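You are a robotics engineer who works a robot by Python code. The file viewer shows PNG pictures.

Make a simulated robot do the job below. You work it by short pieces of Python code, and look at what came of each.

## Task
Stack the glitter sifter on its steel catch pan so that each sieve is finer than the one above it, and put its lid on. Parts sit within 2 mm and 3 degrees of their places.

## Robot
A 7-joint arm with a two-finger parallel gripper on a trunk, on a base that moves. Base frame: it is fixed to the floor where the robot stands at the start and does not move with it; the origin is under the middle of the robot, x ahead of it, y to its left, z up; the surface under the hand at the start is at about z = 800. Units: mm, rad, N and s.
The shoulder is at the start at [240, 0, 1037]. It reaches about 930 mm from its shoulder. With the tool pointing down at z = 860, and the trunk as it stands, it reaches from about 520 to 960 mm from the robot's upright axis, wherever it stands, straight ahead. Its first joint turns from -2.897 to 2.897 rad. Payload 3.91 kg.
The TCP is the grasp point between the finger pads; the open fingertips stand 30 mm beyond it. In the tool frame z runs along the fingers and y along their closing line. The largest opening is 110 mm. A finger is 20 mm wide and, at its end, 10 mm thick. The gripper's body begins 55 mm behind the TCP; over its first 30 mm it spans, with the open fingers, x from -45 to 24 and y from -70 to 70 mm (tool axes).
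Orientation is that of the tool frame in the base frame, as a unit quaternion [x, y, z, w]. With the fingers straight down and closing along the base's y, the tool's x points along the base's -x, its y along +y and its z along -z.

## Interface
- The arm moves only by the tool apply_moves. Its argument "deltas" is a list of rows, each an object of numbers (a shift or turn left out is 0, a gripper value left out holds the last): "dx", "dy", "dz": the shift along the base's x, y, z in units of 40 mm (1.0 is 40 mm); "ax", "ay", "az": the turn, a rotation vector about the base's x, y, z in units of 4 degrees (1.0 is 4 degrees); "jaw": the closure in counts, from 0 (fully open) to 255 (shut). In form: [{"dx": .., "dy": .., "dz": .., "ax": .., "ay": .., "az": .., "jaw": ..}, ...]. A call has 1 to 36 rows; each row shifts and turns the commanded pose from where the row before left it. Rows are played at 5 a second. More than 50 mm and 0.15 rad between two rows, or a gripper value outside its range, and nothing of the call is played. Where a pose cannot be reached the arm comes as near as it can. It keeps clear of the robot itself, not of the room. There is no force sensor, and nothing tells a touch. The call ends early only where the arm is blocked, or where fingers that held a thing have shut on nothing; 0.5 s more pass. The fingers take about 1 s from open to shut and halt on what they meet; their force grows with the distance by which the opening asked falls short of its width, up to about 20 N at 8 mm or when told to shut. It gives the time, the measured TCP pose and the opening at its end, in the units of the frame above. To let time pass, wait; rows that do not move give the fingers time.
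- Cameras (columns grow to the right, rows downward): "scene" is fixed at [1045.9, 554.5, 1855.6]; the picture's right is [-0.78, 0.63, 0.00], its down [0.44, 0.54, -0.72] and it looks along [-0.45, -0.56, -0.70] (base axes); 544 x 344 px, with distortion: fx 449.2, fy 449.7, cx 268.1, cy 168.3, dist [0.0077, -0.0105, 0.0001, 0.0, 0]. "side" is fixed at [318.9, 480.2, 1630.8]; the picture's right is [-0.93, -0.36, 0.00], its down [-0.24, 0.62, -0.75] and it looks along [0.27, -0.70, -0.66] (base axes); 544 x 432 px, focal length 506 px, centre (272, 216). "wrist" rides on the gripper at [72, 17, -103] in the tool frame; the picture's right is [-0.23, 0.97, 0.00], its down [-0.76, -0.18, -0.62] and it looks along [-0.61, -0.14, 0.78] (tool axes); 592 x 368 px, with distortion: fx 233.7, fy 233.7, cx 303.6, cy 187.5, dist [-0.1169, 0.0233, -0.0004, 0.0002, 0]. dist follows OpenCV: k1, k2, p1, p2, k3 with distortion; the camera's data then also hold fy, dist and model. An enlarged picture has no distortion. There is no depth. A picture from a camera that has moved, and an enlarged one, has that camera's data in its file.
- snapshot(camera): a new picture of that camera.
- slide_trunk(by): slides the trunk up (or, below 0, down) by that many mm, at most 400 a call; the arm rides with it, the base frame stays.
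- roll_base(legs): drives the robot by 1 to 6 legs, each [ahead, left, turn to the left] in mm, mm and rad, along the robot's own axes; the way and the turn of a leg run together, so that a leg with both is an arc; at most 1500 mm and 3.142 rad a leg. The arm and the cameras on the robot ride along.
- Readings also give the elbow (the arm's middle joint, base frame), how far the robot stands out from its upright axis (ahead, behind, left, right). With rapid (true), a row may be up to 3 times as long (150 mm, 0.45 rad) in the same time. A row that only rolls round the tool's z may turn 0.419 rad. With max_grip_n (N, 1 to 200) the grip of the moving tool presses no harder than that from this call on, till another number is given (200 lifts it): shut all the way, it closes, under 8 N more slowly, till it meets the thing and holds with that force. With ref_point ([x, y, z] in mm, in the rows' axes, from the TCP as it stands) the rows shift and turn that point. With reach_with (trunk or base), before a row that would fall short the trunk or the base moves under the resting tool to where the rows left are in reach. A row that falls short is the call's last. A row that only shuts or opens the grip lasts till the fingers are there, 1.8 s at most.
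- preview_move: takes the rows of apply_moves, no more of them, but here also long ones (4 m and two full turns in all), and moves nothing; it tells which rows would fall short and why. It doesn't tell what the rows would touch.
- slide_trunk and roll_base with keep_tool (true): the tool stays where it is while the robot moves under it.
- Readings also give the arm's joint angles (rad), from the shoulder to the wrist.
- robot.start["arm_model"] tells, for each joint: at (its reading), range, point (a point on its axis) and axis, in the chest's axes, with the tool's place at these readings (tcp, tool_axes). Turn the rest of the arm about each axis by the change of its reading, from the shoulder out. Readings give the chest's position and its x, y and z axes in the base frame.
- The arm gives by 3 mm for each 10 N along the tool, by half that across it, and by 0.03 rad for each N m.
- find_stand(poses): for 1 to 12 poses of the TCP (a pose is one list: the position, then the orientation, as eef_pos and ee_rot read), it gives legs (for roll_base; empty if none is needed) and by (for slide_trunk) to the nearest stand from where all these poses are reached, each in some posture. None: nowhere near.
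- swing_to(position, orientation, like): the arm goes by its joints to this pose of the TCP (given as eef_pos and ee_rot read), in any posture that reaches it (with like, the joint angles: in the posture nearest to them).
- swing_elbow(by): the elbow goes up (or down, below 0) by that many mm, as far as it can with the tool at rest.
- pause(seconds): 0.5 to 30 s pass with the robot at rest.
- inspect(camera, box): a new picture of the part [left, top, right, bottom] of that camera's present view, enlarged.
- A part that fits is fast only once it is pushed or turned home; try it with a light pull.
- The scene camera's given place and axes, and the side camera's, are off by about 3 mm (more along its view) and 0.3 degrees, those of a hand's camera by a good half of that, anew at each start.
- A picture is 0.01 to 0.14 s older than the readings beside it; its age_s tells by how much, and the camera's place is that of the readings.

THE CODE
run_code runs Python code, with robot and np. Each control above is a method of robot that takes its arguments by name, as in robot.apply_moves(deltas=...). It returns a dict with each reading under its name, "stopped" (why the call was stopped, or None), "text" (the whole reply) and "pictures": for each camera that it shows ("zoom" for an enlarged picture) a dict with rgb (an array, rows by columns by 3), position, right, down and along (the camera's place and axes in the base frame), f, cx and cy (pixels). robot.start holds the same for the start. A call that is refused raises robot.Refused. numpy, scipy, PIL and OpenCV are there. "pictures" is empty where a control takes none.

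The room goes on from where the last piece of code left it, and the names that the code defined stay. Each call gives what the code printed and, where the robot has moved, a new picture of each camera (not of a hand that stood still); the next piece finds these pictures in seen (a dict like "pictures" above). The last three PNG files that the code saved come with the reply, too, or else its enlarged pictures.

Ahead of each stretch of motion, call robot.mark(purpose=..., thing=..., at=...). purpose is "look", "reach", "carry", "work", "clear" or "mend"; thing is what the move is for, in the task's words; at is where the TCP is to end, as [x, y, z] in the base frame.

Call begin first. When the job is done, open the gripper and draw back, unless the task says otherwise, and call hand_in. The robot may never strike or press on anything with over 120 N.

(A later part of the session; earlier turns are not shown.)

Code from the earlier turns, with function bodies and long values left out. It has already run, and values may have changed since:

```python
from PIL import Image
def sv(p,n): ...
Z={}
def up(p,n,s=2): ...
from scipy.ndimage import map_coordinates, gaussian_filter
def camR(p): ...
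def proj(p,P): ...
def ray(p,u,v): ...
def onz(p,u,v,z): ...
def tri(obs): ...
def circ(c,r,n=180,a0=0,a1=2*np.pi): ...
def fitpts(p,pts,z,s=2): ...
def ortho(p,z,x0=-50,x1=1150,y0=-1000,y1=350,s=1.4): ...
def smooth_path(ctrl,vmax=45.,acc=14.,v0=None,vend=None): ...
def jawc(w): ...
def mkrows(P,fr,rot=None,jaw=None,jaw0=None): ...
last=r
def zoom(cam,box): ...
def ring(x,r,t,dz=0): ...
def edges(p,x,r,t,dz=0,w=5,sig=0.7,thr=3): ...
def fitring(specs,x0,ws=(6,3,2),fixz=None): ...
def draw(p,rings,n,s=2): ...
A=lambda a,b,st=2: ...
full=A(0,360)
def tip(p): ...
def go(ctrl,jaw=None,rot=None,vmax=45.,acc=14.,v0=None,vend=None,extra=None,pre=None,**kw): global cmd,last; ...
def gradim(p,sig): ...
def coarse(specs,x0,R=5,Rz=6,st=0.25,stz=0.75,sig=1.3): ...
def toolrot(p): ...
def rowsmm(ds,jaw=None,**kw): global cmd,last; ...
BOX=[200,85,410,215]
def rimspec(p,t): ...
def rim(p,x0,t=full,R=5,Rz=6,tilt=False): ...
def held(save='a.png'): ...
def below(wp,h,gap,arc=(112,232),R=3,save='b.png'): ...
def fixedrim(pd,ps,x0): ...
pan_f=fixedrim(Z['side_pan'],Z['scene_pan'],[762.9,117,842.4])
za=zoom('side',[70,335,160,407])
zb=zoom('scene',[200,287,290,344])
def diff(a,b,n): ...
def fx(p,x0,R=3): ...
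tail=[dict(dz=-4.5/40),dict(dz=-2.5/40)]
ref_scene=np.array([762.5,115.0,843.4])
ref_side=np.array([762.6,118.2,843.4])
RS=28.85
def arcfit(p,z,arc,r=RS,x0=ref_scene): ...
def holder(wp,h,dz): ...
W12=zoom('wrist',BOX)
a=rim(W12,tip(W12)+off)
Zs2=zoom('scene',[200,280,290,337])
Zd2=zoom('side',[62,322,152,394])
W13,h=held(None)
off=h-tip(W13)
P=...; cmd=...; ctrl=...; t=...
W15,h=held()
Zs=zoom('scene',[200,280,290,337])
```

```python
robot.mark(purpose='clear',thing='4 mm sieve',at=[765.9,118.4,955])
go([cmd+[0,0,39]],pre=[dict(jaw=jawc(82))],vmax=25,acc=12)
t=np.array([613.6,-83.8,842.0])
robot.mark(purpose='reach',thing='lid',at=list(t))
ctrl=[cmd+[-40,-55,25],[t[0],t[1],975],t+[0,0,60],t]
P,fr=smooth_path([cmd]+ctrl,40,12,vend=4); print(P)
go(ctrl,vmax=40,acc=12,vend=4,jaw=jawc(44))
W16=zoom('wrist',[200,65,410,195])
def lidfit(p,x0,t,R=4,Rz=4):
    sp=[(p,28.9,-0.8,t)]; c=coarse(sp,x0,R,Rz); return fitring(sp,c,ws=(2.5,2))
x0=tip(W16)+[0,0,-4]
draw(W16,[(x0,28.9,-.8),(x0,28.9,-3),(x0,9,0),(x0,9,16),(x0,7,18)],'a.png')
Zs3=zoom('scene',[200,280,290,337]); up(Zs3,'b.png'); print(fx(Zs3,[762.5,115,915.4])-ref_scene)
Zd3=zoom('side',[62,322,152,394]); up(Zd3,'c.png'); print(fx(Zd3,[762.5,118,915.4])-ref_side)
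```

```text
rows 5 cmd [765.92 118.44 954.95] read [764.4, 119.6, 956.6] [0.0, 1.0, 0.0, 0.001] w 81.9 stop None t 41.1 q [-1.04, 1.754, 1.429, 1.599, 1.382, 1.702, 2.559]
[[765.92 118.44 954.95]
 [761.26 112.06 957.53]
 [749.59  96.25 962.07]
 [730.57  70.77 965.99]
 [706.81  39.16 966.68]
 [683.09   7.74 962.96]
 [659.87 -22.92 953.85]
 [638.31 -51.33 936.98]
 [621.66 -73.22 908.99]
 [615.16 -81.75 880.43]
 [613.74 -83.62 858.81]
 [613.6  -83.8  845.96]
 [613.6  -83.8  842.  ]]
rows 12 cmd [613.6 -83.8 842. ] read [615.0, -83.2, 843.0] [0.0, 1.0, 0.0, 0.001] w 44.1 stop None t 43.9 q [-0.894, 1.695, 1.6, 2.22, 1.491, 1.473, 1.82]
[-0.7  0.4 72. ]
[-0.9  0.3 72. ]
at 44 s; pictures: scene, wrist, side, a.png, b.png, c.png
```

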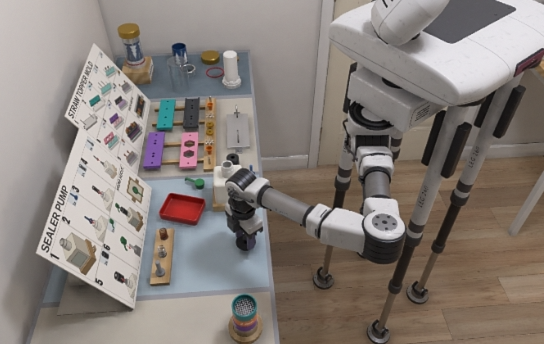

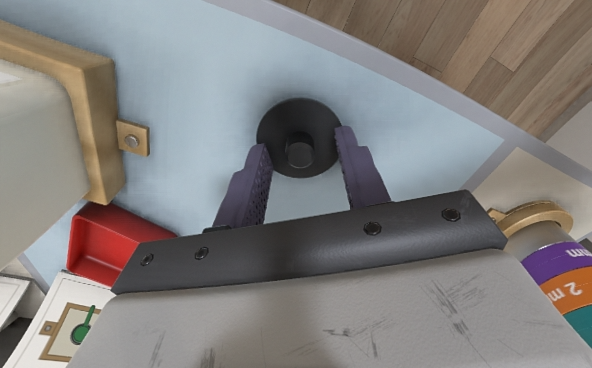

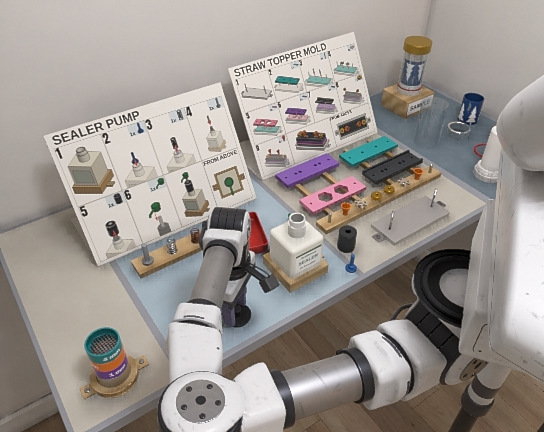

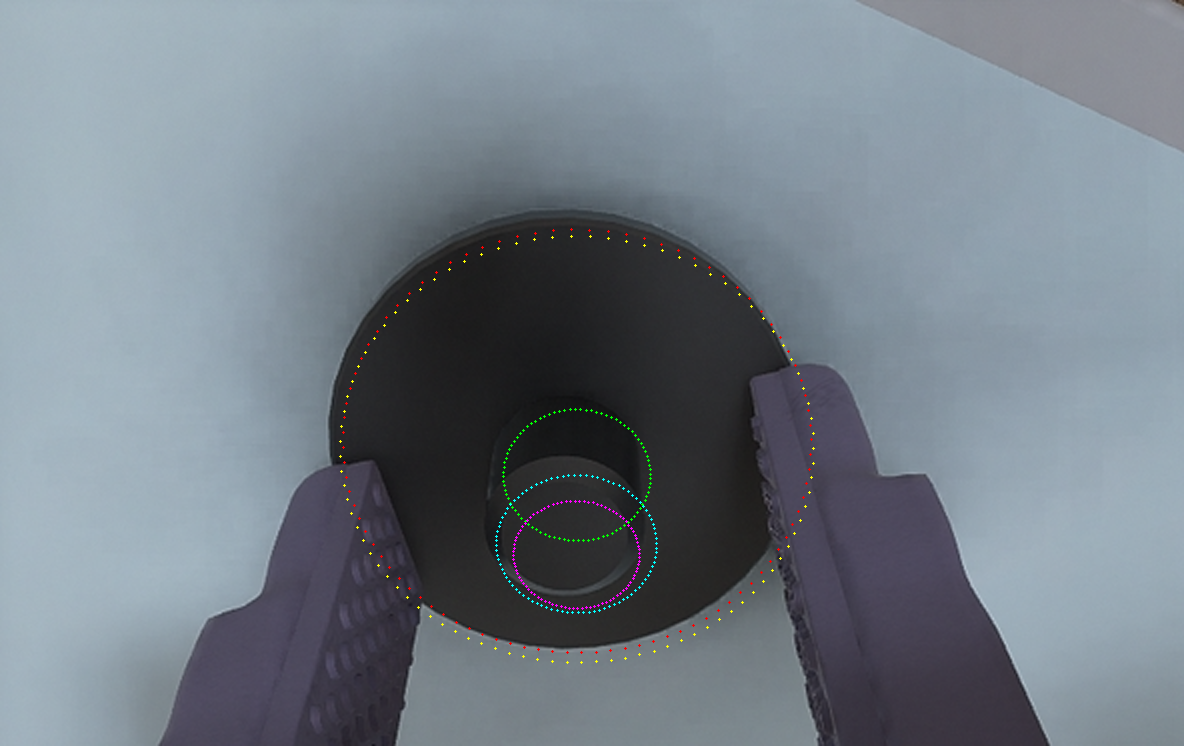

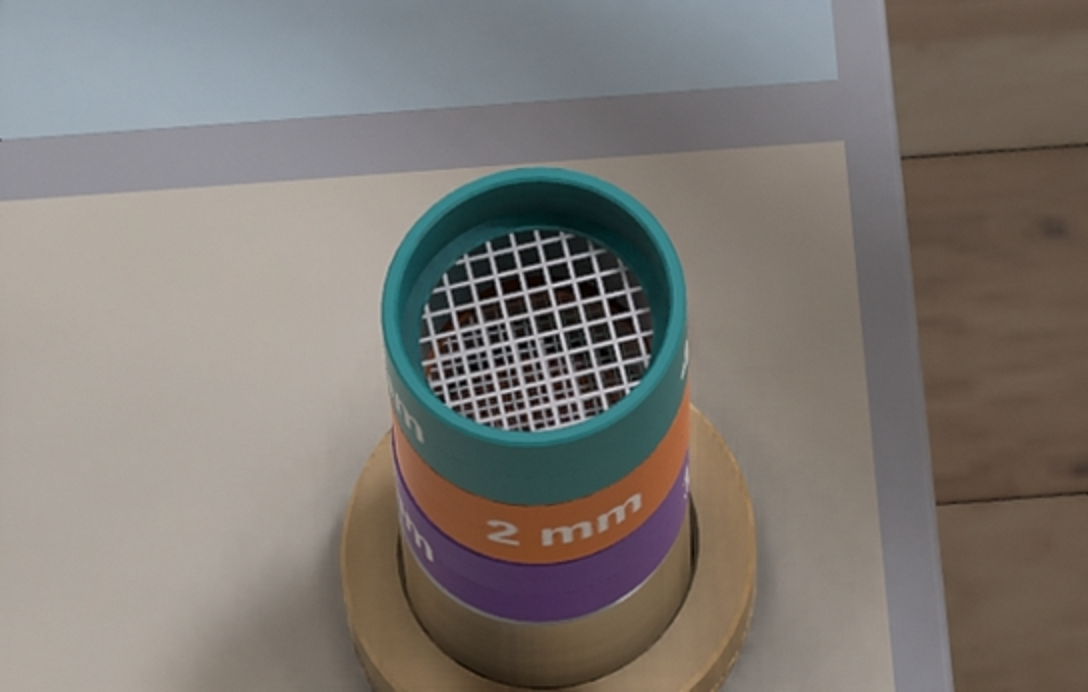

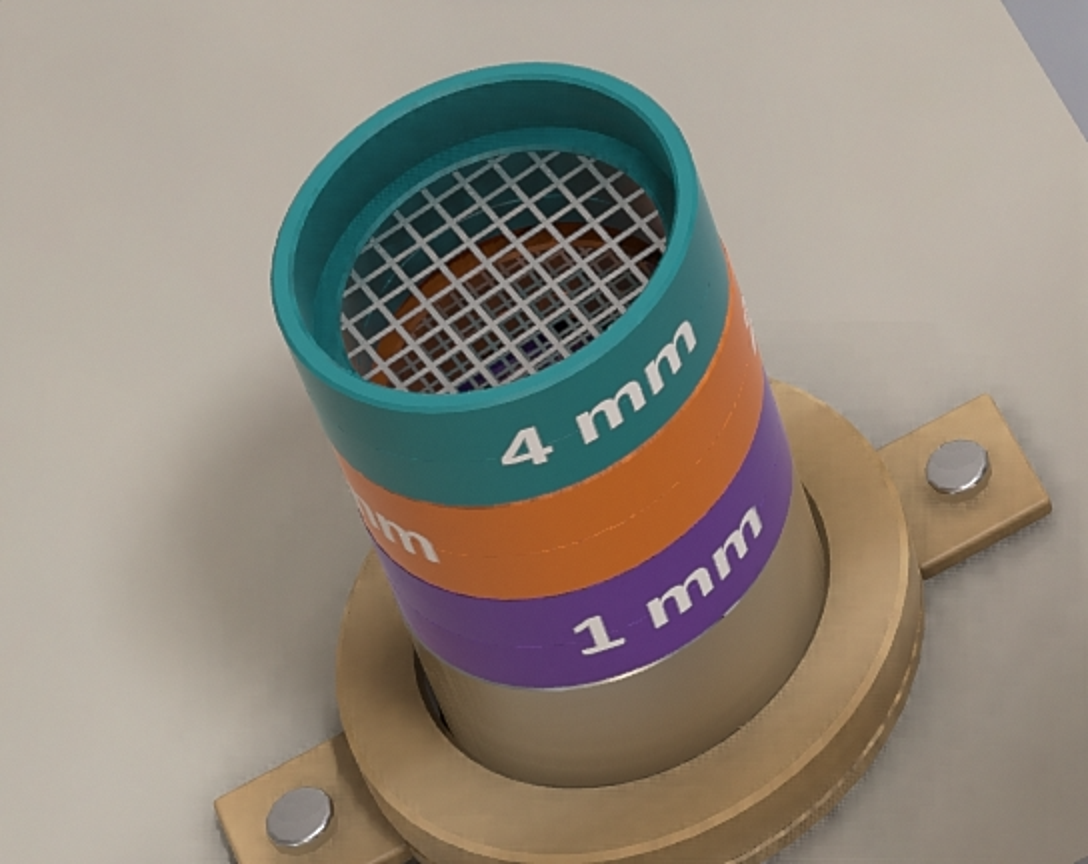

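```python
def lidfit(p,x0,near=(110,250),far=(-50,40),R=4,Rz=4):
    sp=[(p,28.85,-3,A(*near)),(p,28.85,-0.8,A(*far)),(p,9,16,A(130,230))]; c=coarse(sp,x0,R,Rz); return fitring(sp,c,ws=(2.5,2))
a=lidfit(W16,tip(W16)+[-2,-1,-4]); o=a[0]-tip(W16); print(a,o,toolrot(W16))
if np.abs(o-[-2,-1,-4]).max()<2.5:
    rowsmm([[o[0],o[1]+0.2,min(0,o[2]+3)],[0,0,0]],jaw=255)
    W17=zoom('wrist',[200,65,410,195]); a=lidfit(W17,tip(W17)+[0,0,-3],far=(-25,5)); print(a,a[0]-tip(W17),toolrot(W17)); x0=a[0]
    draw(W17,[(x0,28.9,-.8),(x0,28.9,-3),(x0,9,0),(x0,9,16),(x0,7,18)],'a.png')
```

```text
(array([609.98, -83.78, 809.6 ]), 0.2289372399072652, 153) [-2.32 -0.84 -4.41] [-0.78 -2.38  1.05]
cmd [611.28 -84.44 840.59] read [611.5, -84.1, 841.5] [0.0, 1.0, 0.0, 0.001] w 16.5 stop None t 44.8
(array([609.08, -85.22, 810.1 ]), 0.205994858504155, 122) [ 0.61 -0.2  -3.1 ] [-0.64 -2.41 -0.38]
at 45 s; pictures: scene, wrist, side, a.png
```

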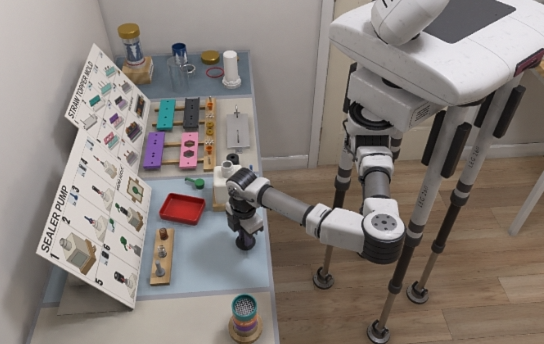

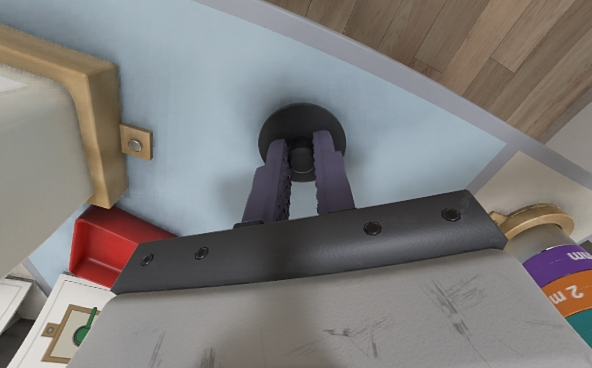

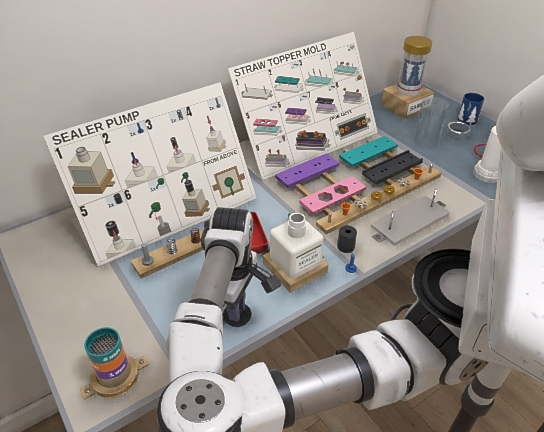

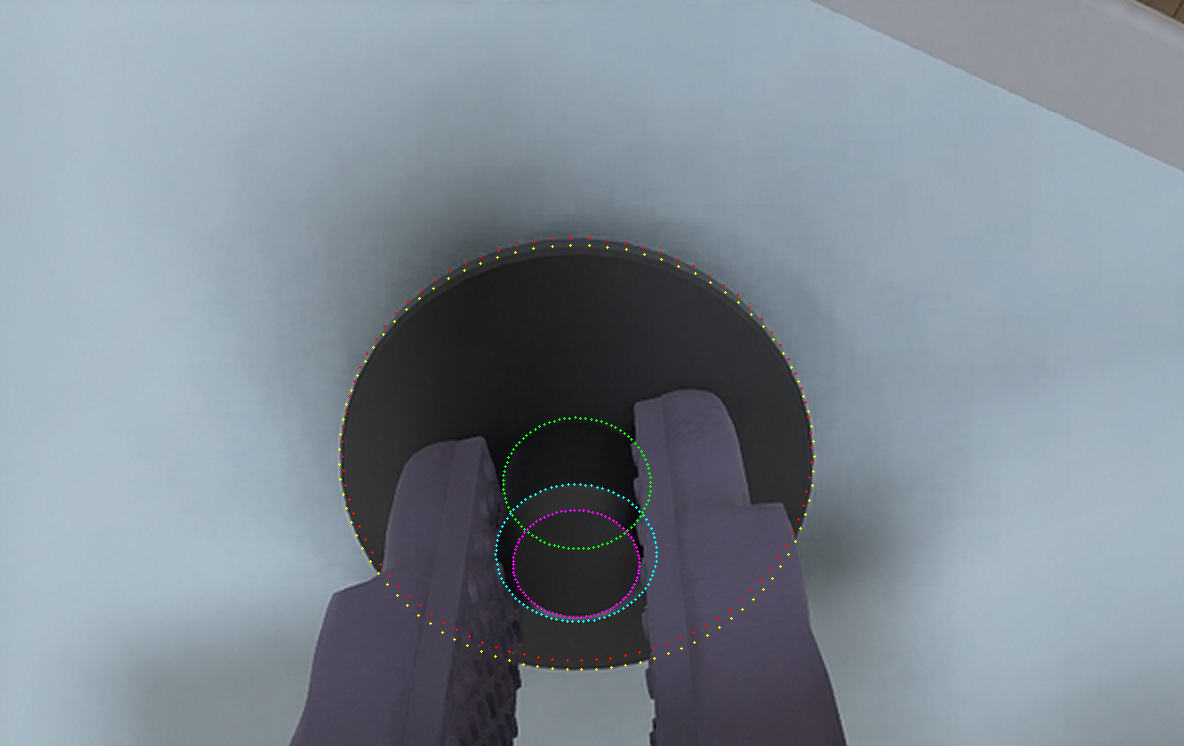

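```python
offl=a[0]-tip(W17); zs=945.1
t=np.array([764.7,118.5,zs+19])
robot.mark(purpose='carry',thing='lid',at=[764.7,118.5,zs])
ctrl=[cmd+[0,0,70],cmd+[30,40,165],t+[-20,-27,52],t+[0,0,30],t]
P,fr=smooth_path([cmd]+ctrl,40,12,vend=8); print(P)
go(ctrl,vmax=40,acc=12,vend=8,extra=tail); cmd=cmd+[0,0,-7]
W18=zoom('wrist',[200,65,410,195]); a=lidfit(W18,tip(W18)+offl,far=(-25,5),R=1,Rz=1.5); h=a[0]; print(a,h-tip(W18),toolrot(W18))
draw(W18,[(h,28.9,-.8),(h,28.9,-3),(h,9,16)],'a.png')
W18p=zoom('wrist',[240,65,360,140]); b=below(W18p,h,3.5+12)
Zs=zoom('scene',[200,275,290,332]); up(Zs,'c.png')
print('lid bottom',arcfit(Zs,915.4+12.3,(-25,110))[0]-ref_scene)
```

```text
[[611.28 -84.44 840.59]
 [611.42 -84.25 848.16]
 [612.93 -82.25 866.36]
 [618.59 -74.74 893.93]
 [630.38 -59.13 924.09]
 [646.13 -38.32 948.87]
 [664.47 -14.09 968.17]
 [684.47  12.32 982.31]
 [705.5   40.09 991.46]
 [727.11  68.65 995.22]
 [746.01  93.66 992.48]
 [758.92 110.79 983.5 ]
 [764.15 117.76 971.23]
 [764.7  118.5  964.1 ]]
rows 15 cmd [764.7 118.5 964.1] read [764.6, 119.3, 958.1] [0.0, 1.0, 0.0, 0.001] w 16.5 stop None t 48.1 q [-1.04, 1.745, 1.417, 1.602, 1.391, 1.716, 2.553]
(array([763.19, 118.55, 926.56]), 0.2432727962631504, 125) [ 0.57 -0.2  -2.95] [ 0.83 -2.7   0.66]
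gap 14.5 (array([762.77, 118.39, 912.06]), 0.49298413815828357, 125) below-held [ -0.42  -0.17 -14.5 ]
gap 15.5 (array([763.03, 118.3 , 911.06]), 0.34014816157501415, 128) below-held [ -0.16  -0.25 -15.5 ]
gap 16.5 (array([763.32, 118.22, 910.06]), 0.39859119990676717, 137) below-held [  0.13  -0.34 -16.5 ]
free (array([763.62, 118.12, 909.01]), 0.48930398536245595, 142) [  0.43  -0.43 -17.55]
lid bottom [ 0.3   1.01 84.3 ]
at 48 s; pictures: scene, wrist, side, a.png, b.png, c.png
```

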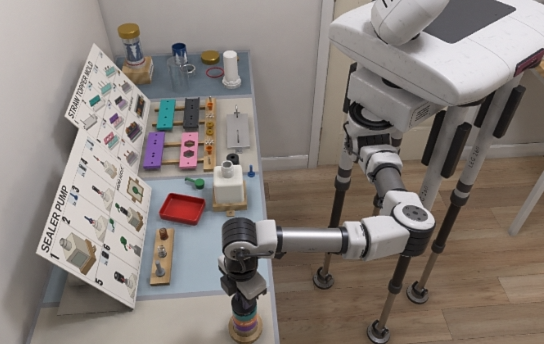

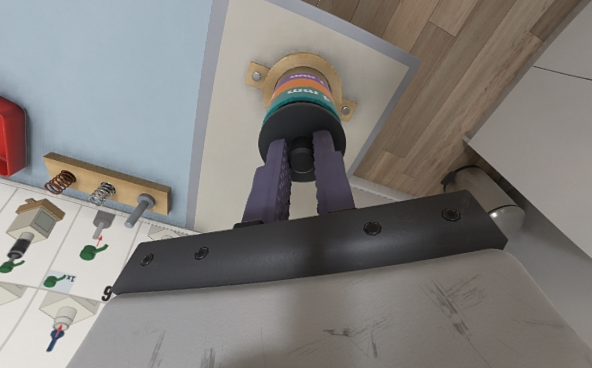

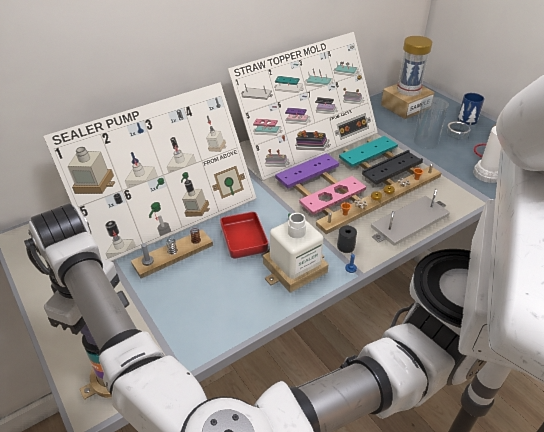

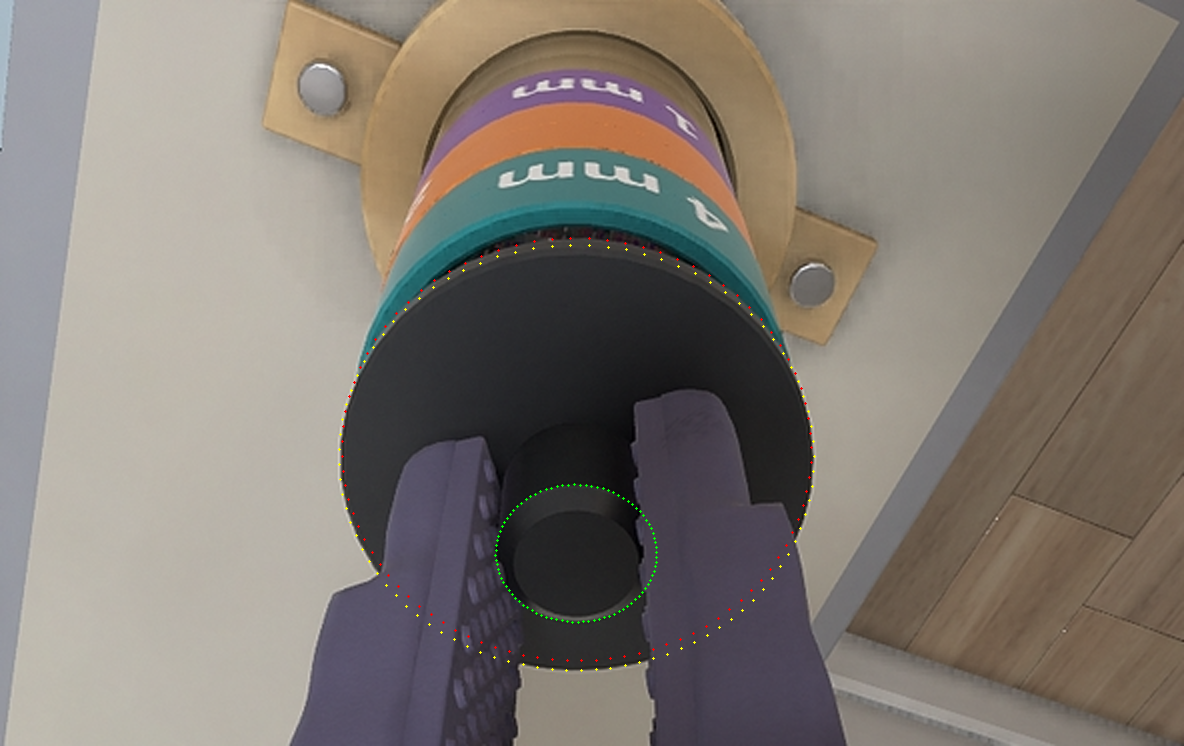

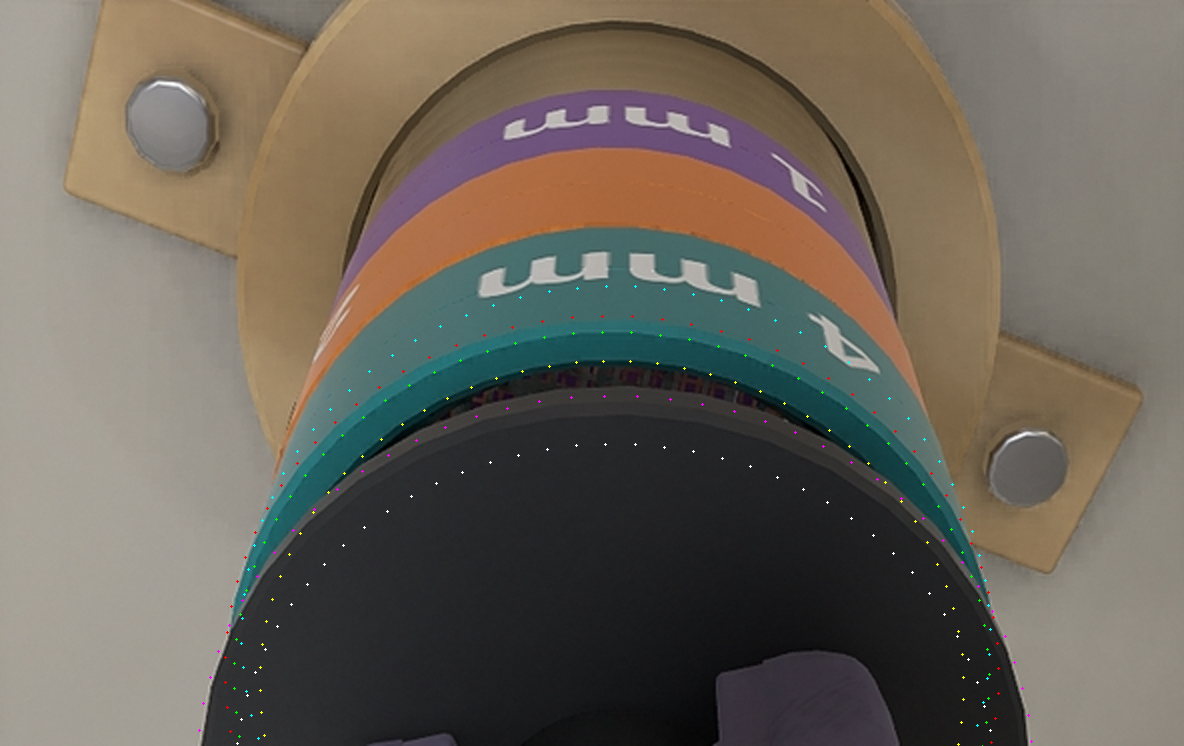

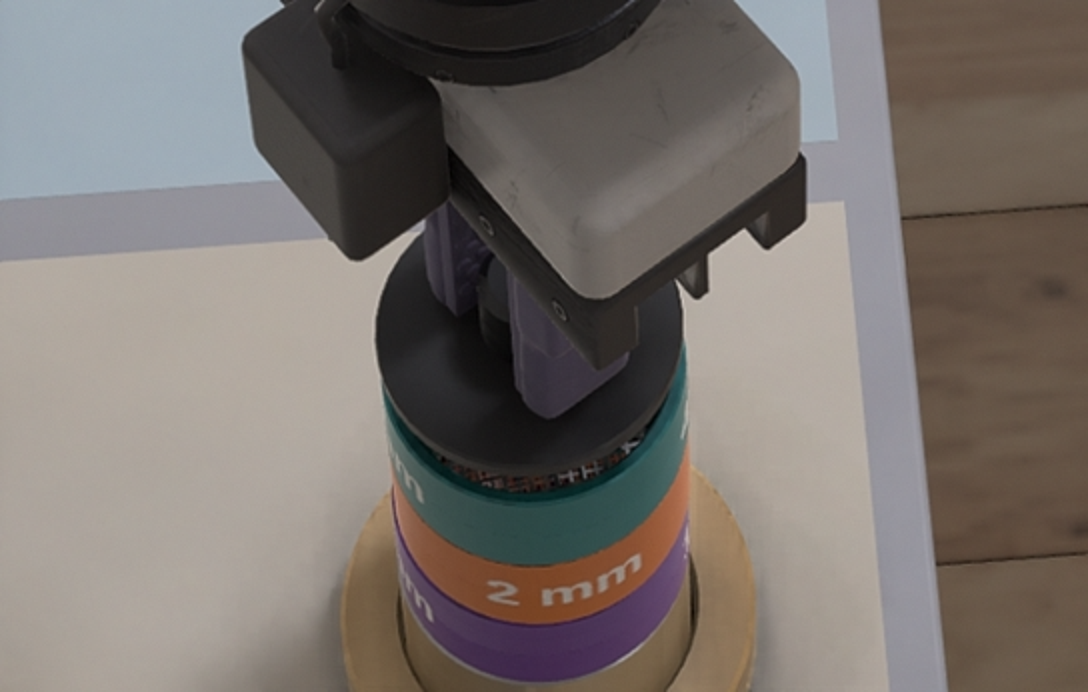

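```python
robot.mark(purpose='work',thing='lid',at=[764.6,118.1,945.1])
rowsmm([[-0.1,-0.4,-3],[0,0,-3],[0,0,-3],[0,0,-3],[0,0,-3],[0,0,-2.5]])
W19=zoom('wrist',[200,65,410,195]); a=lidfit(W19,tip(W19)+offl,far=(-25,5),R=1.5,Rz=3); h=a[0]; print(a,h-tip(W19),toolrot(W19))
up(zoom('wrist',[240,65,360,140]),'a.png')
Zs=zoom('scene',[200,275,290,332]); up(Zs,'c.png')
print('lid bottom',arcfit(Zs,915.4,(-25,130))[0]-ref_scene,'teal bottom',arcfit(Zs,891.4,(-25,130))[0]-ref_scene)
```

```text
cmd [764.6 118.1 939.6] read [762.8, 118.9, 946.4] [0.0, 1.0, 0.001, 0.001] w 16.5 stop None t 49.5
(array([761.48, 116.46, 914.67]), 0.24155750573744125, 125) [ 0.62 -0.14 -3.05] [ 0.37 -4.25  2.38]
lid bottom [-0.81 -0.28 72.  ] teal bottom [-0.86 -0.04 48.  ]
at 50 s; pictures: scene, wrist, side, a.png, c.png
```

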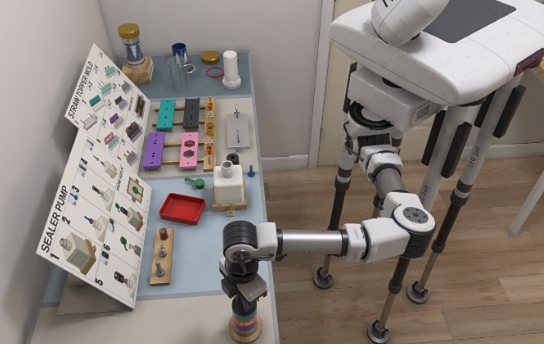

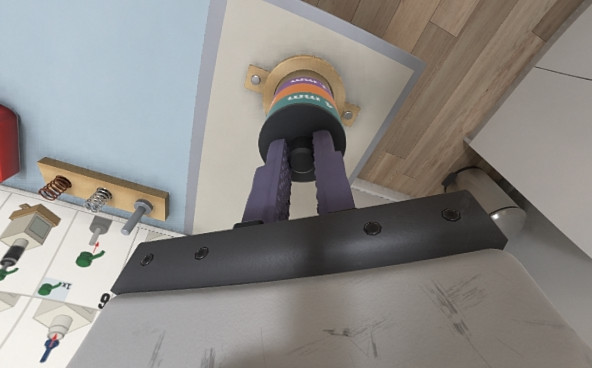

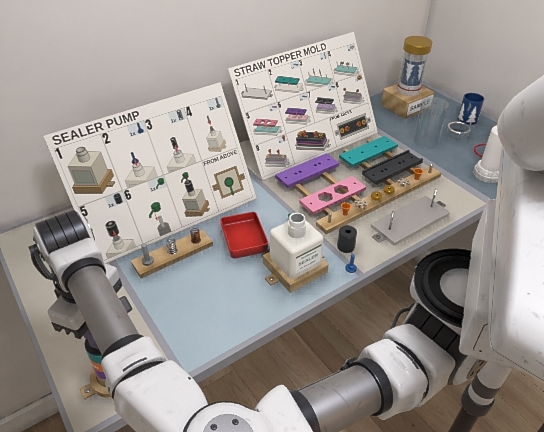

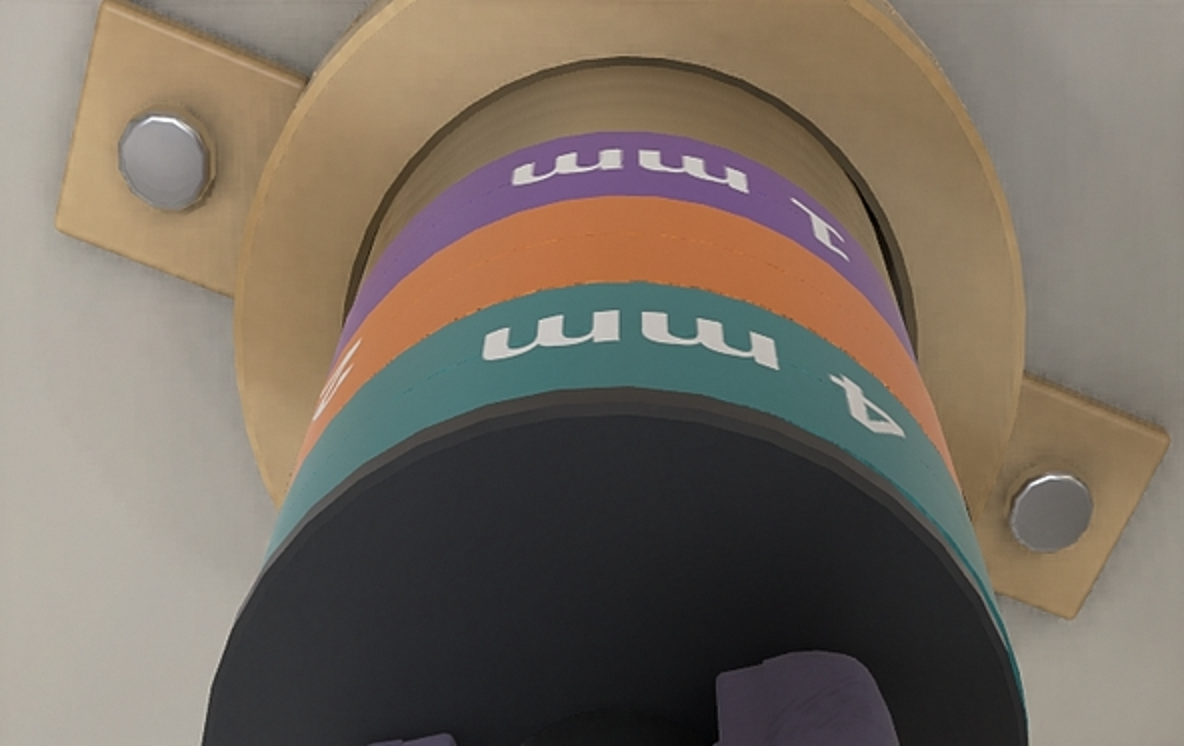

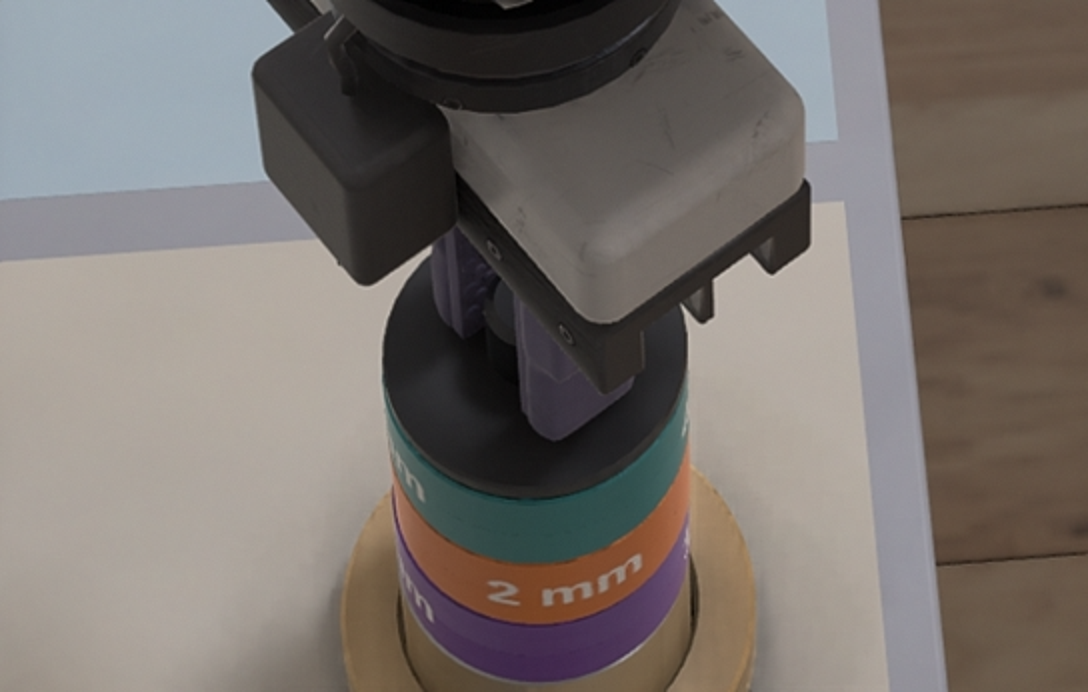

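```python
t=np.array([690,10,1030.])
robot.mark(purpose='clear',thing='lid',at=list(t))
cmd=cmd+[0,0,5.5]
go([cmd+[0,0,50],cmd+[0,0,80],t],pre=[dict(dz=3.5/40),dict(dz=2/40),dict(jaw=jawc(50))],jaw=0,vmax=35,acc=11)
Zs4=zoom('scene',[195,275,300,342]); up(Zs4,'b.png')
Zd4=zoom('side',[55,315,165,402]); up(Zd4,'c.png')
c=[]
for p,ref,near,far in ((Zs4,ref_scene,(-20,135),(160,315)),(Zd4,ref_side,(65,215),(245,395))):
    sp=[(p,RS,-3,A(*near)),(p,RS,-0.8,A(*far)),(p,9,16,full)]
    x=coarse(sp,ref+[0,0,75],R=2.5,Rz=0,st=0.1,sig=0.8); x=fitring(sp,x,ws=(2,1.5),fixz=x[2])[0]; print('lid',x-ref); c.append((p,*proj(p,x)[0]))
    for nm,dz in (('purple',0),('orange',24),('teal',48),('lid',72)): print(nm,arcfit(p,843.4+dz,near,x0=ref)[0]-ref)
print('lid top vs pan rim',tri(c)[0]-pan_f[0])
```

```text
rows 12 cmd [ 690.   10. 1030.] read [688.3, 8.7, 1029.4] [0.0, 1.0, 0.001, 0.001] w 110.0 stop None t 52.9 q [-1.005, 1.866, 1.267, 1.848, 1.201, 1.766, 2.215]
lid [-1.66 -0.61 75.  ]
purple [0.4  0.27 0.  ]
orange [-0.83 -0.07 24.  ]
teal [-0.89 -0.03 48.  ]
lid [-0.78 -0.28 72.  ]
lid [-1.22 -0.83 75.  ]
purple [-0.22  0.    0.  ]
orange [-0.69 -0.34 24.  ]
teal [-0.85 -0.32 48.  ]
lid [-1.47 -0.61 72.  ]
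lid top vs pan rim [-1.35 -0.6  75.62]
at 53 s; pictures: scene, wrist, side, b.png, c.png
```

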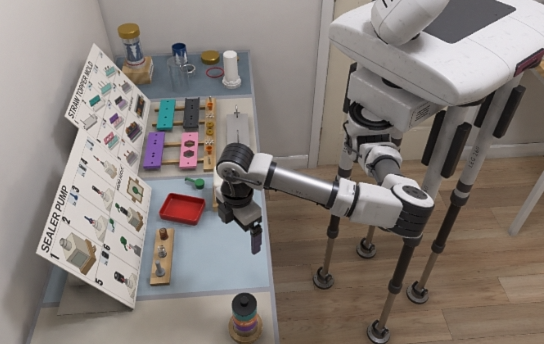

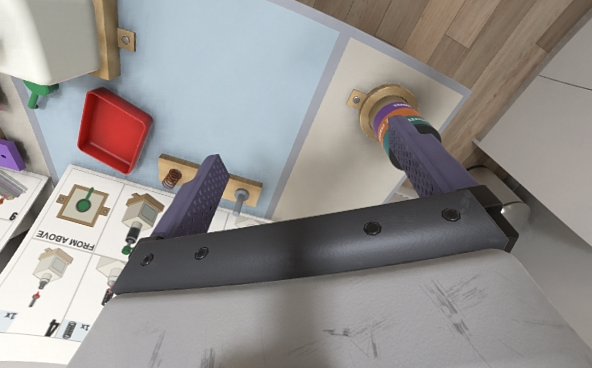

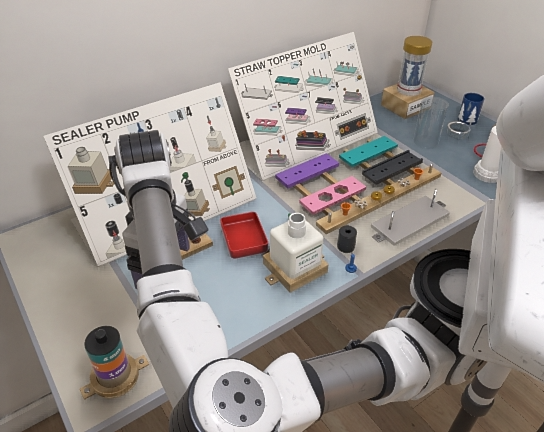

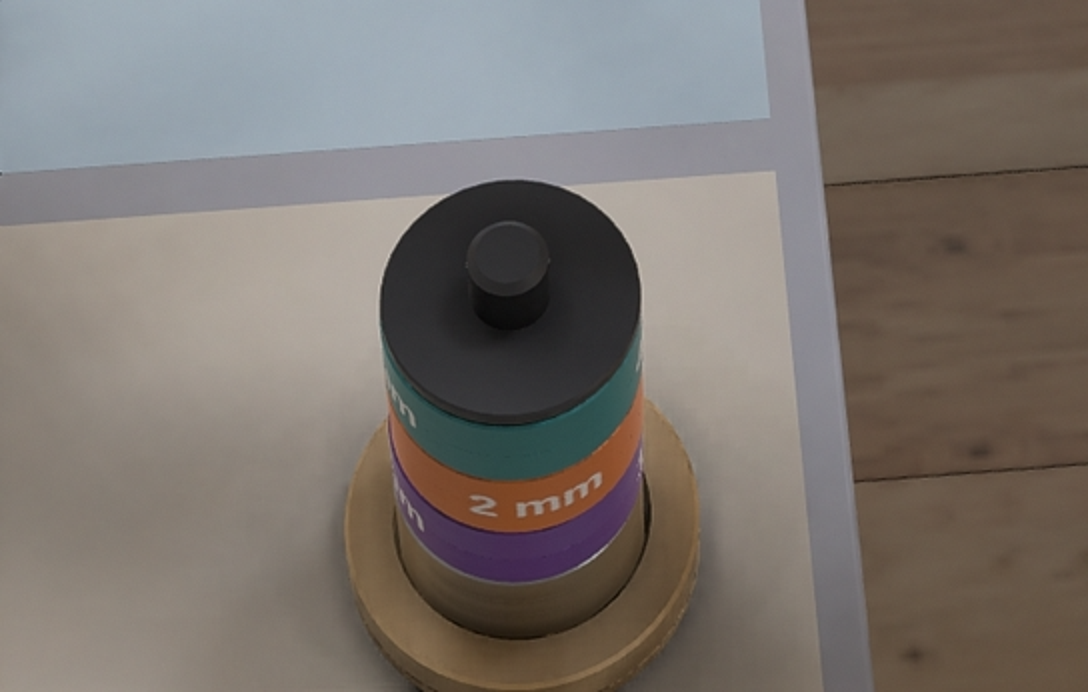

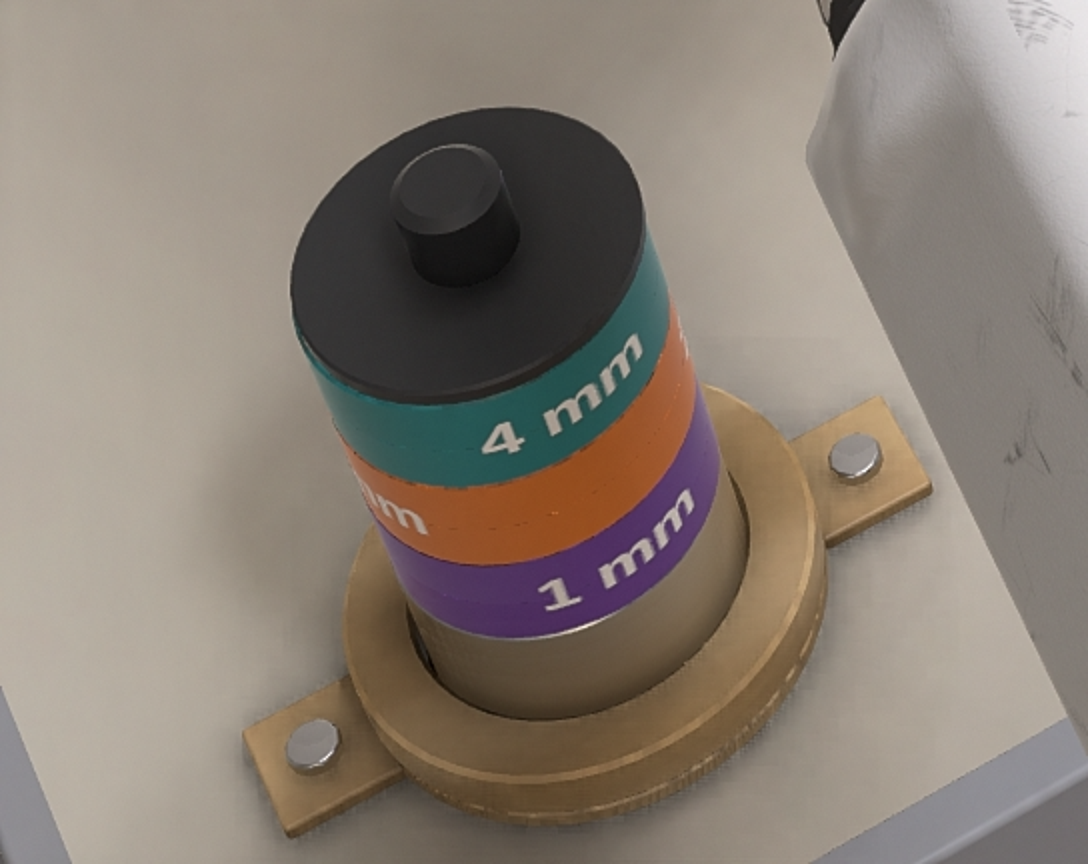

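```python
za2=zoom('side',[70,335,160,407]); zb2=zoom('scene',[200,287,290,344])
def sil(p,ref,z0,z1,side,rr=(27.3,29.9),show=False):
    d=ref[:2]-p['position'][:2]; d/=np.linalg.norm(d); n=np.array([-d[1],d[0]])*side
    rs=np.arange(26,32,0.05); im=p['rgb'].astype(float); prof=0
    for z in np.linspace(z0,z1,25):
        uv=proj(p,np.c_[ref[0]+n[0]*rs-d[0]*1.5,ref[1]+n[1]*rs-d[1]*1.5,np.full(len(rs),z)])
        prof=prof+np.stack([map_coordinates(im[:,:,c],[uv[:,1]-.5,uv[:,0]-.5],order=1) for c in range(3)],1)/25
    return rs,prof,n
import PIL.ImageDraw as ID
im=Image.new('RGB',(1000,800),'white'); dr=ID.Draw(im)
for i,(ps,ref) in enumerate((((Z['side_pan'],za,za2),ref_side),((Z['scene_pan'],zb,zb2),ref_scene))):
    for j,side in enumerate((1,-1)):
        es=[]
        for p,col in zip(ps,('black','blue','red')):
            rs,pr,n=sil(p,ref,818,822,side); g=pr.mean(1); dg=gaussian_filter(g,4,order=1); m=(rs>27.5)&(rs<30.3)
            es.append(rs[m][dg[m].argmin()])
            dr.line([(j*500+(r-26)*80,i*400+390-v*2.2) for r,v in zip(rs,g)],fill=col)
        print(i,side,n,np.array(es))
im.save('a.png')
def crop(p,b): return Image.fromarray(p['rgb']).crop(b).resize(((b[2]-b[0])*4,(b[3]-b[1])*4),Image.BICUBIC)
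o=Image.new('RGB',(1000,1200)); o.paste(crop(Z['side_pan'],(135,150,385,300)),(0,0)); o.paste(crop(za2,(135,150,385,300)),(0,600)); o.save('b.png')
o=Image.new('RGB',(800,1000)); o.paste(crop(Z['scene_pan'],(175,190,375,315)),(0,0)); o.paste(crop(zb2,(175,190,375,315)),(0,500)); o.save('c.png')
```

```text
0 1 [0.63 0.77] [28.85 28.85 28.45]
0 -1 [-0.63 -0.77] [28.9 28.8 29.2]
1 1 [ 0.84 -0.54] [28.9 29.6 29.1]
1 -1 [-0.84  0.54] [28.9  28.15 28.6 ]
at 53 s; pictures: a.png, b.png, c.png
```

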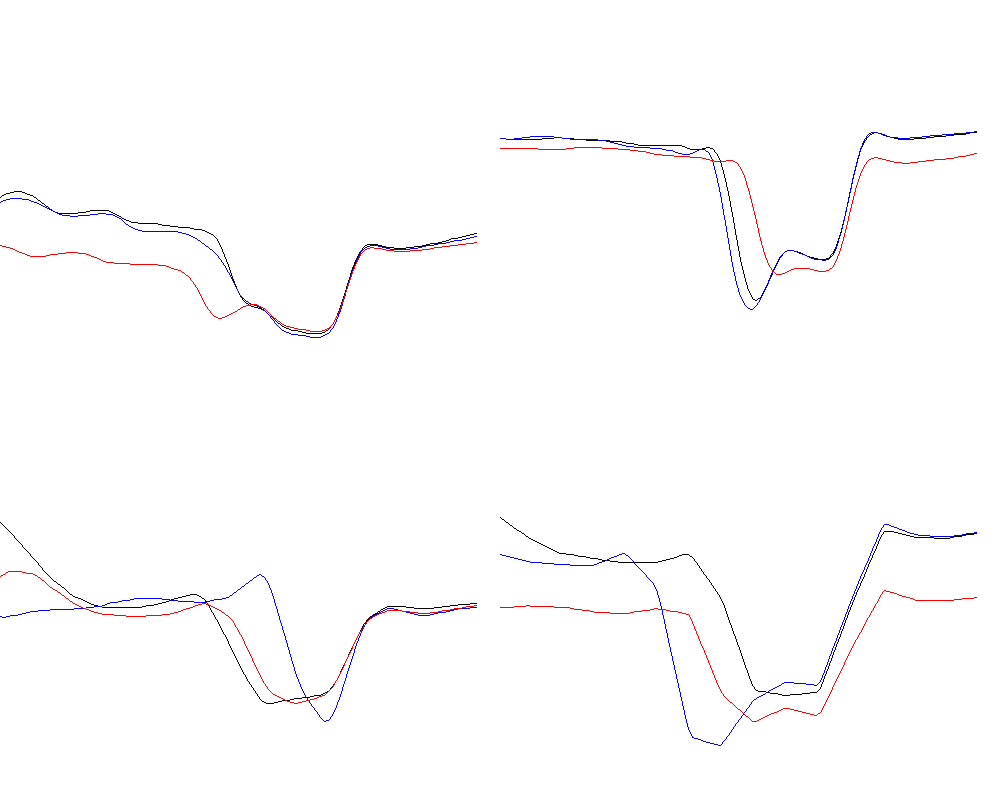

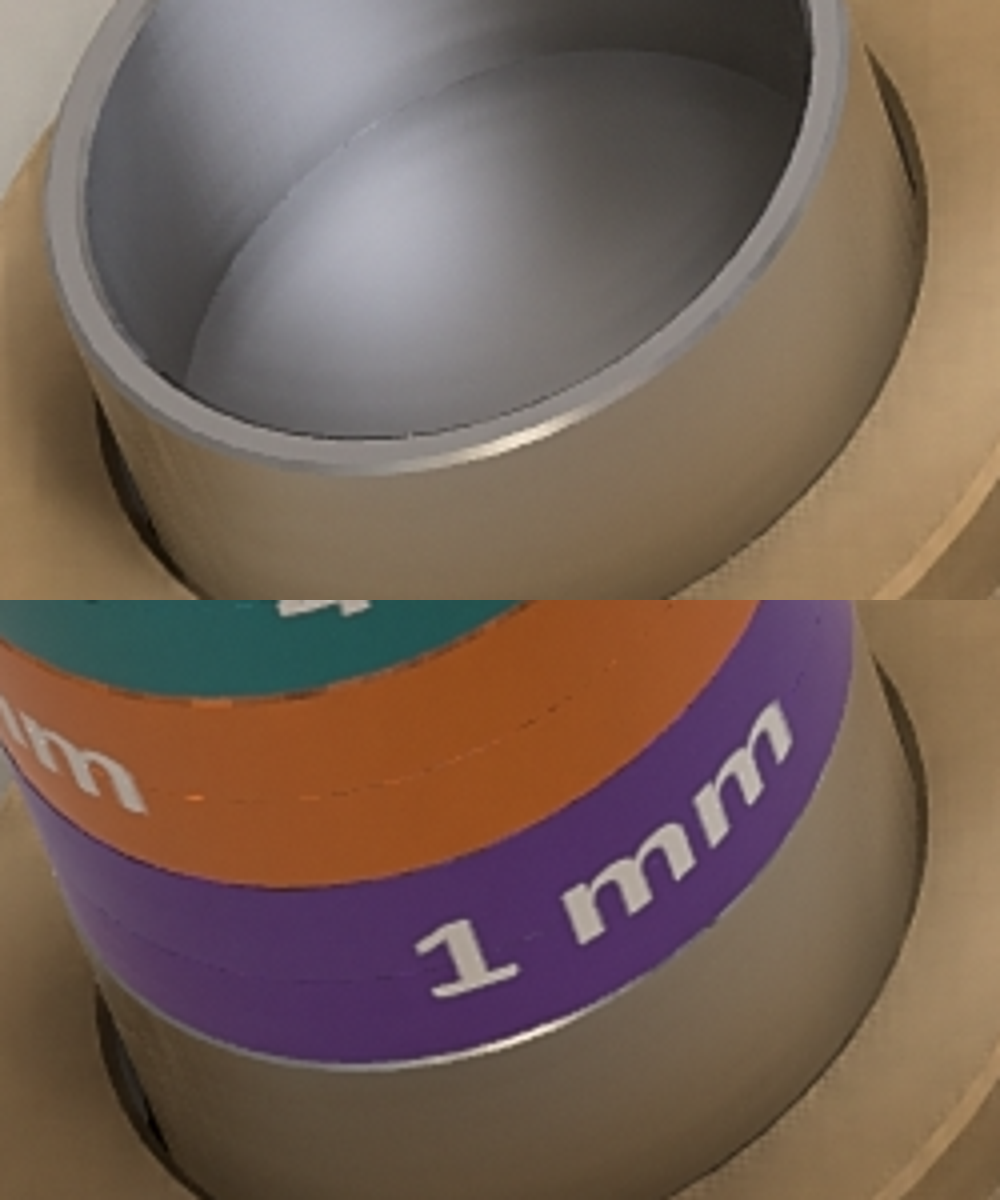

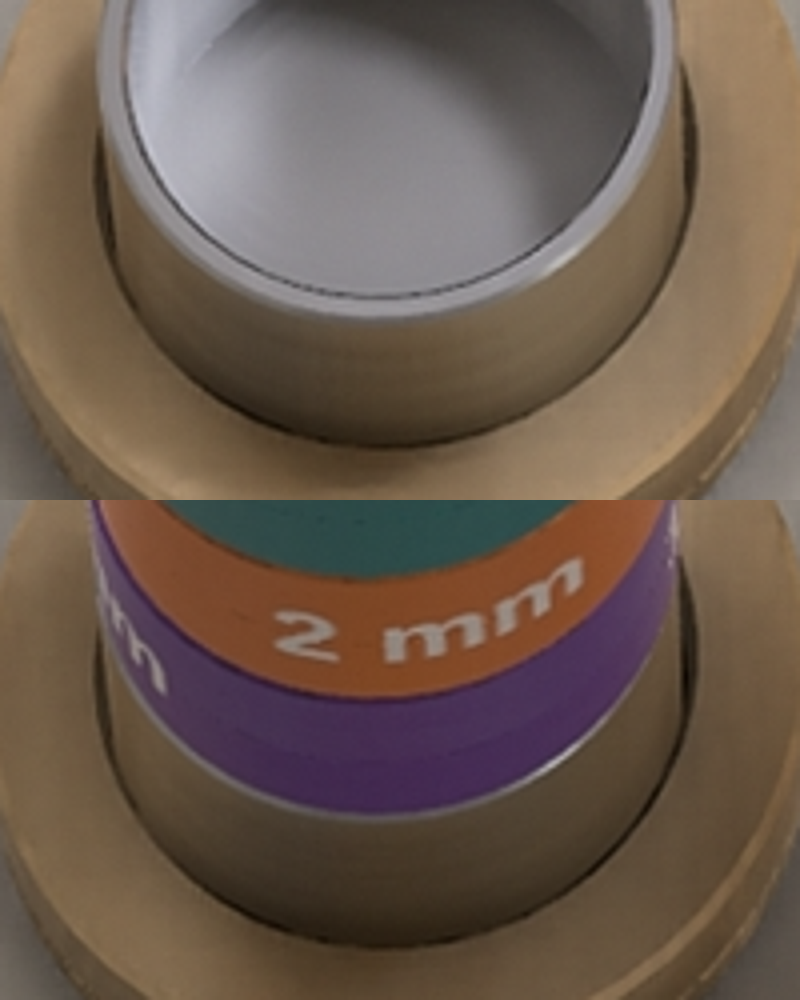

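Request:
hand_in()

```text
Handed in.
```

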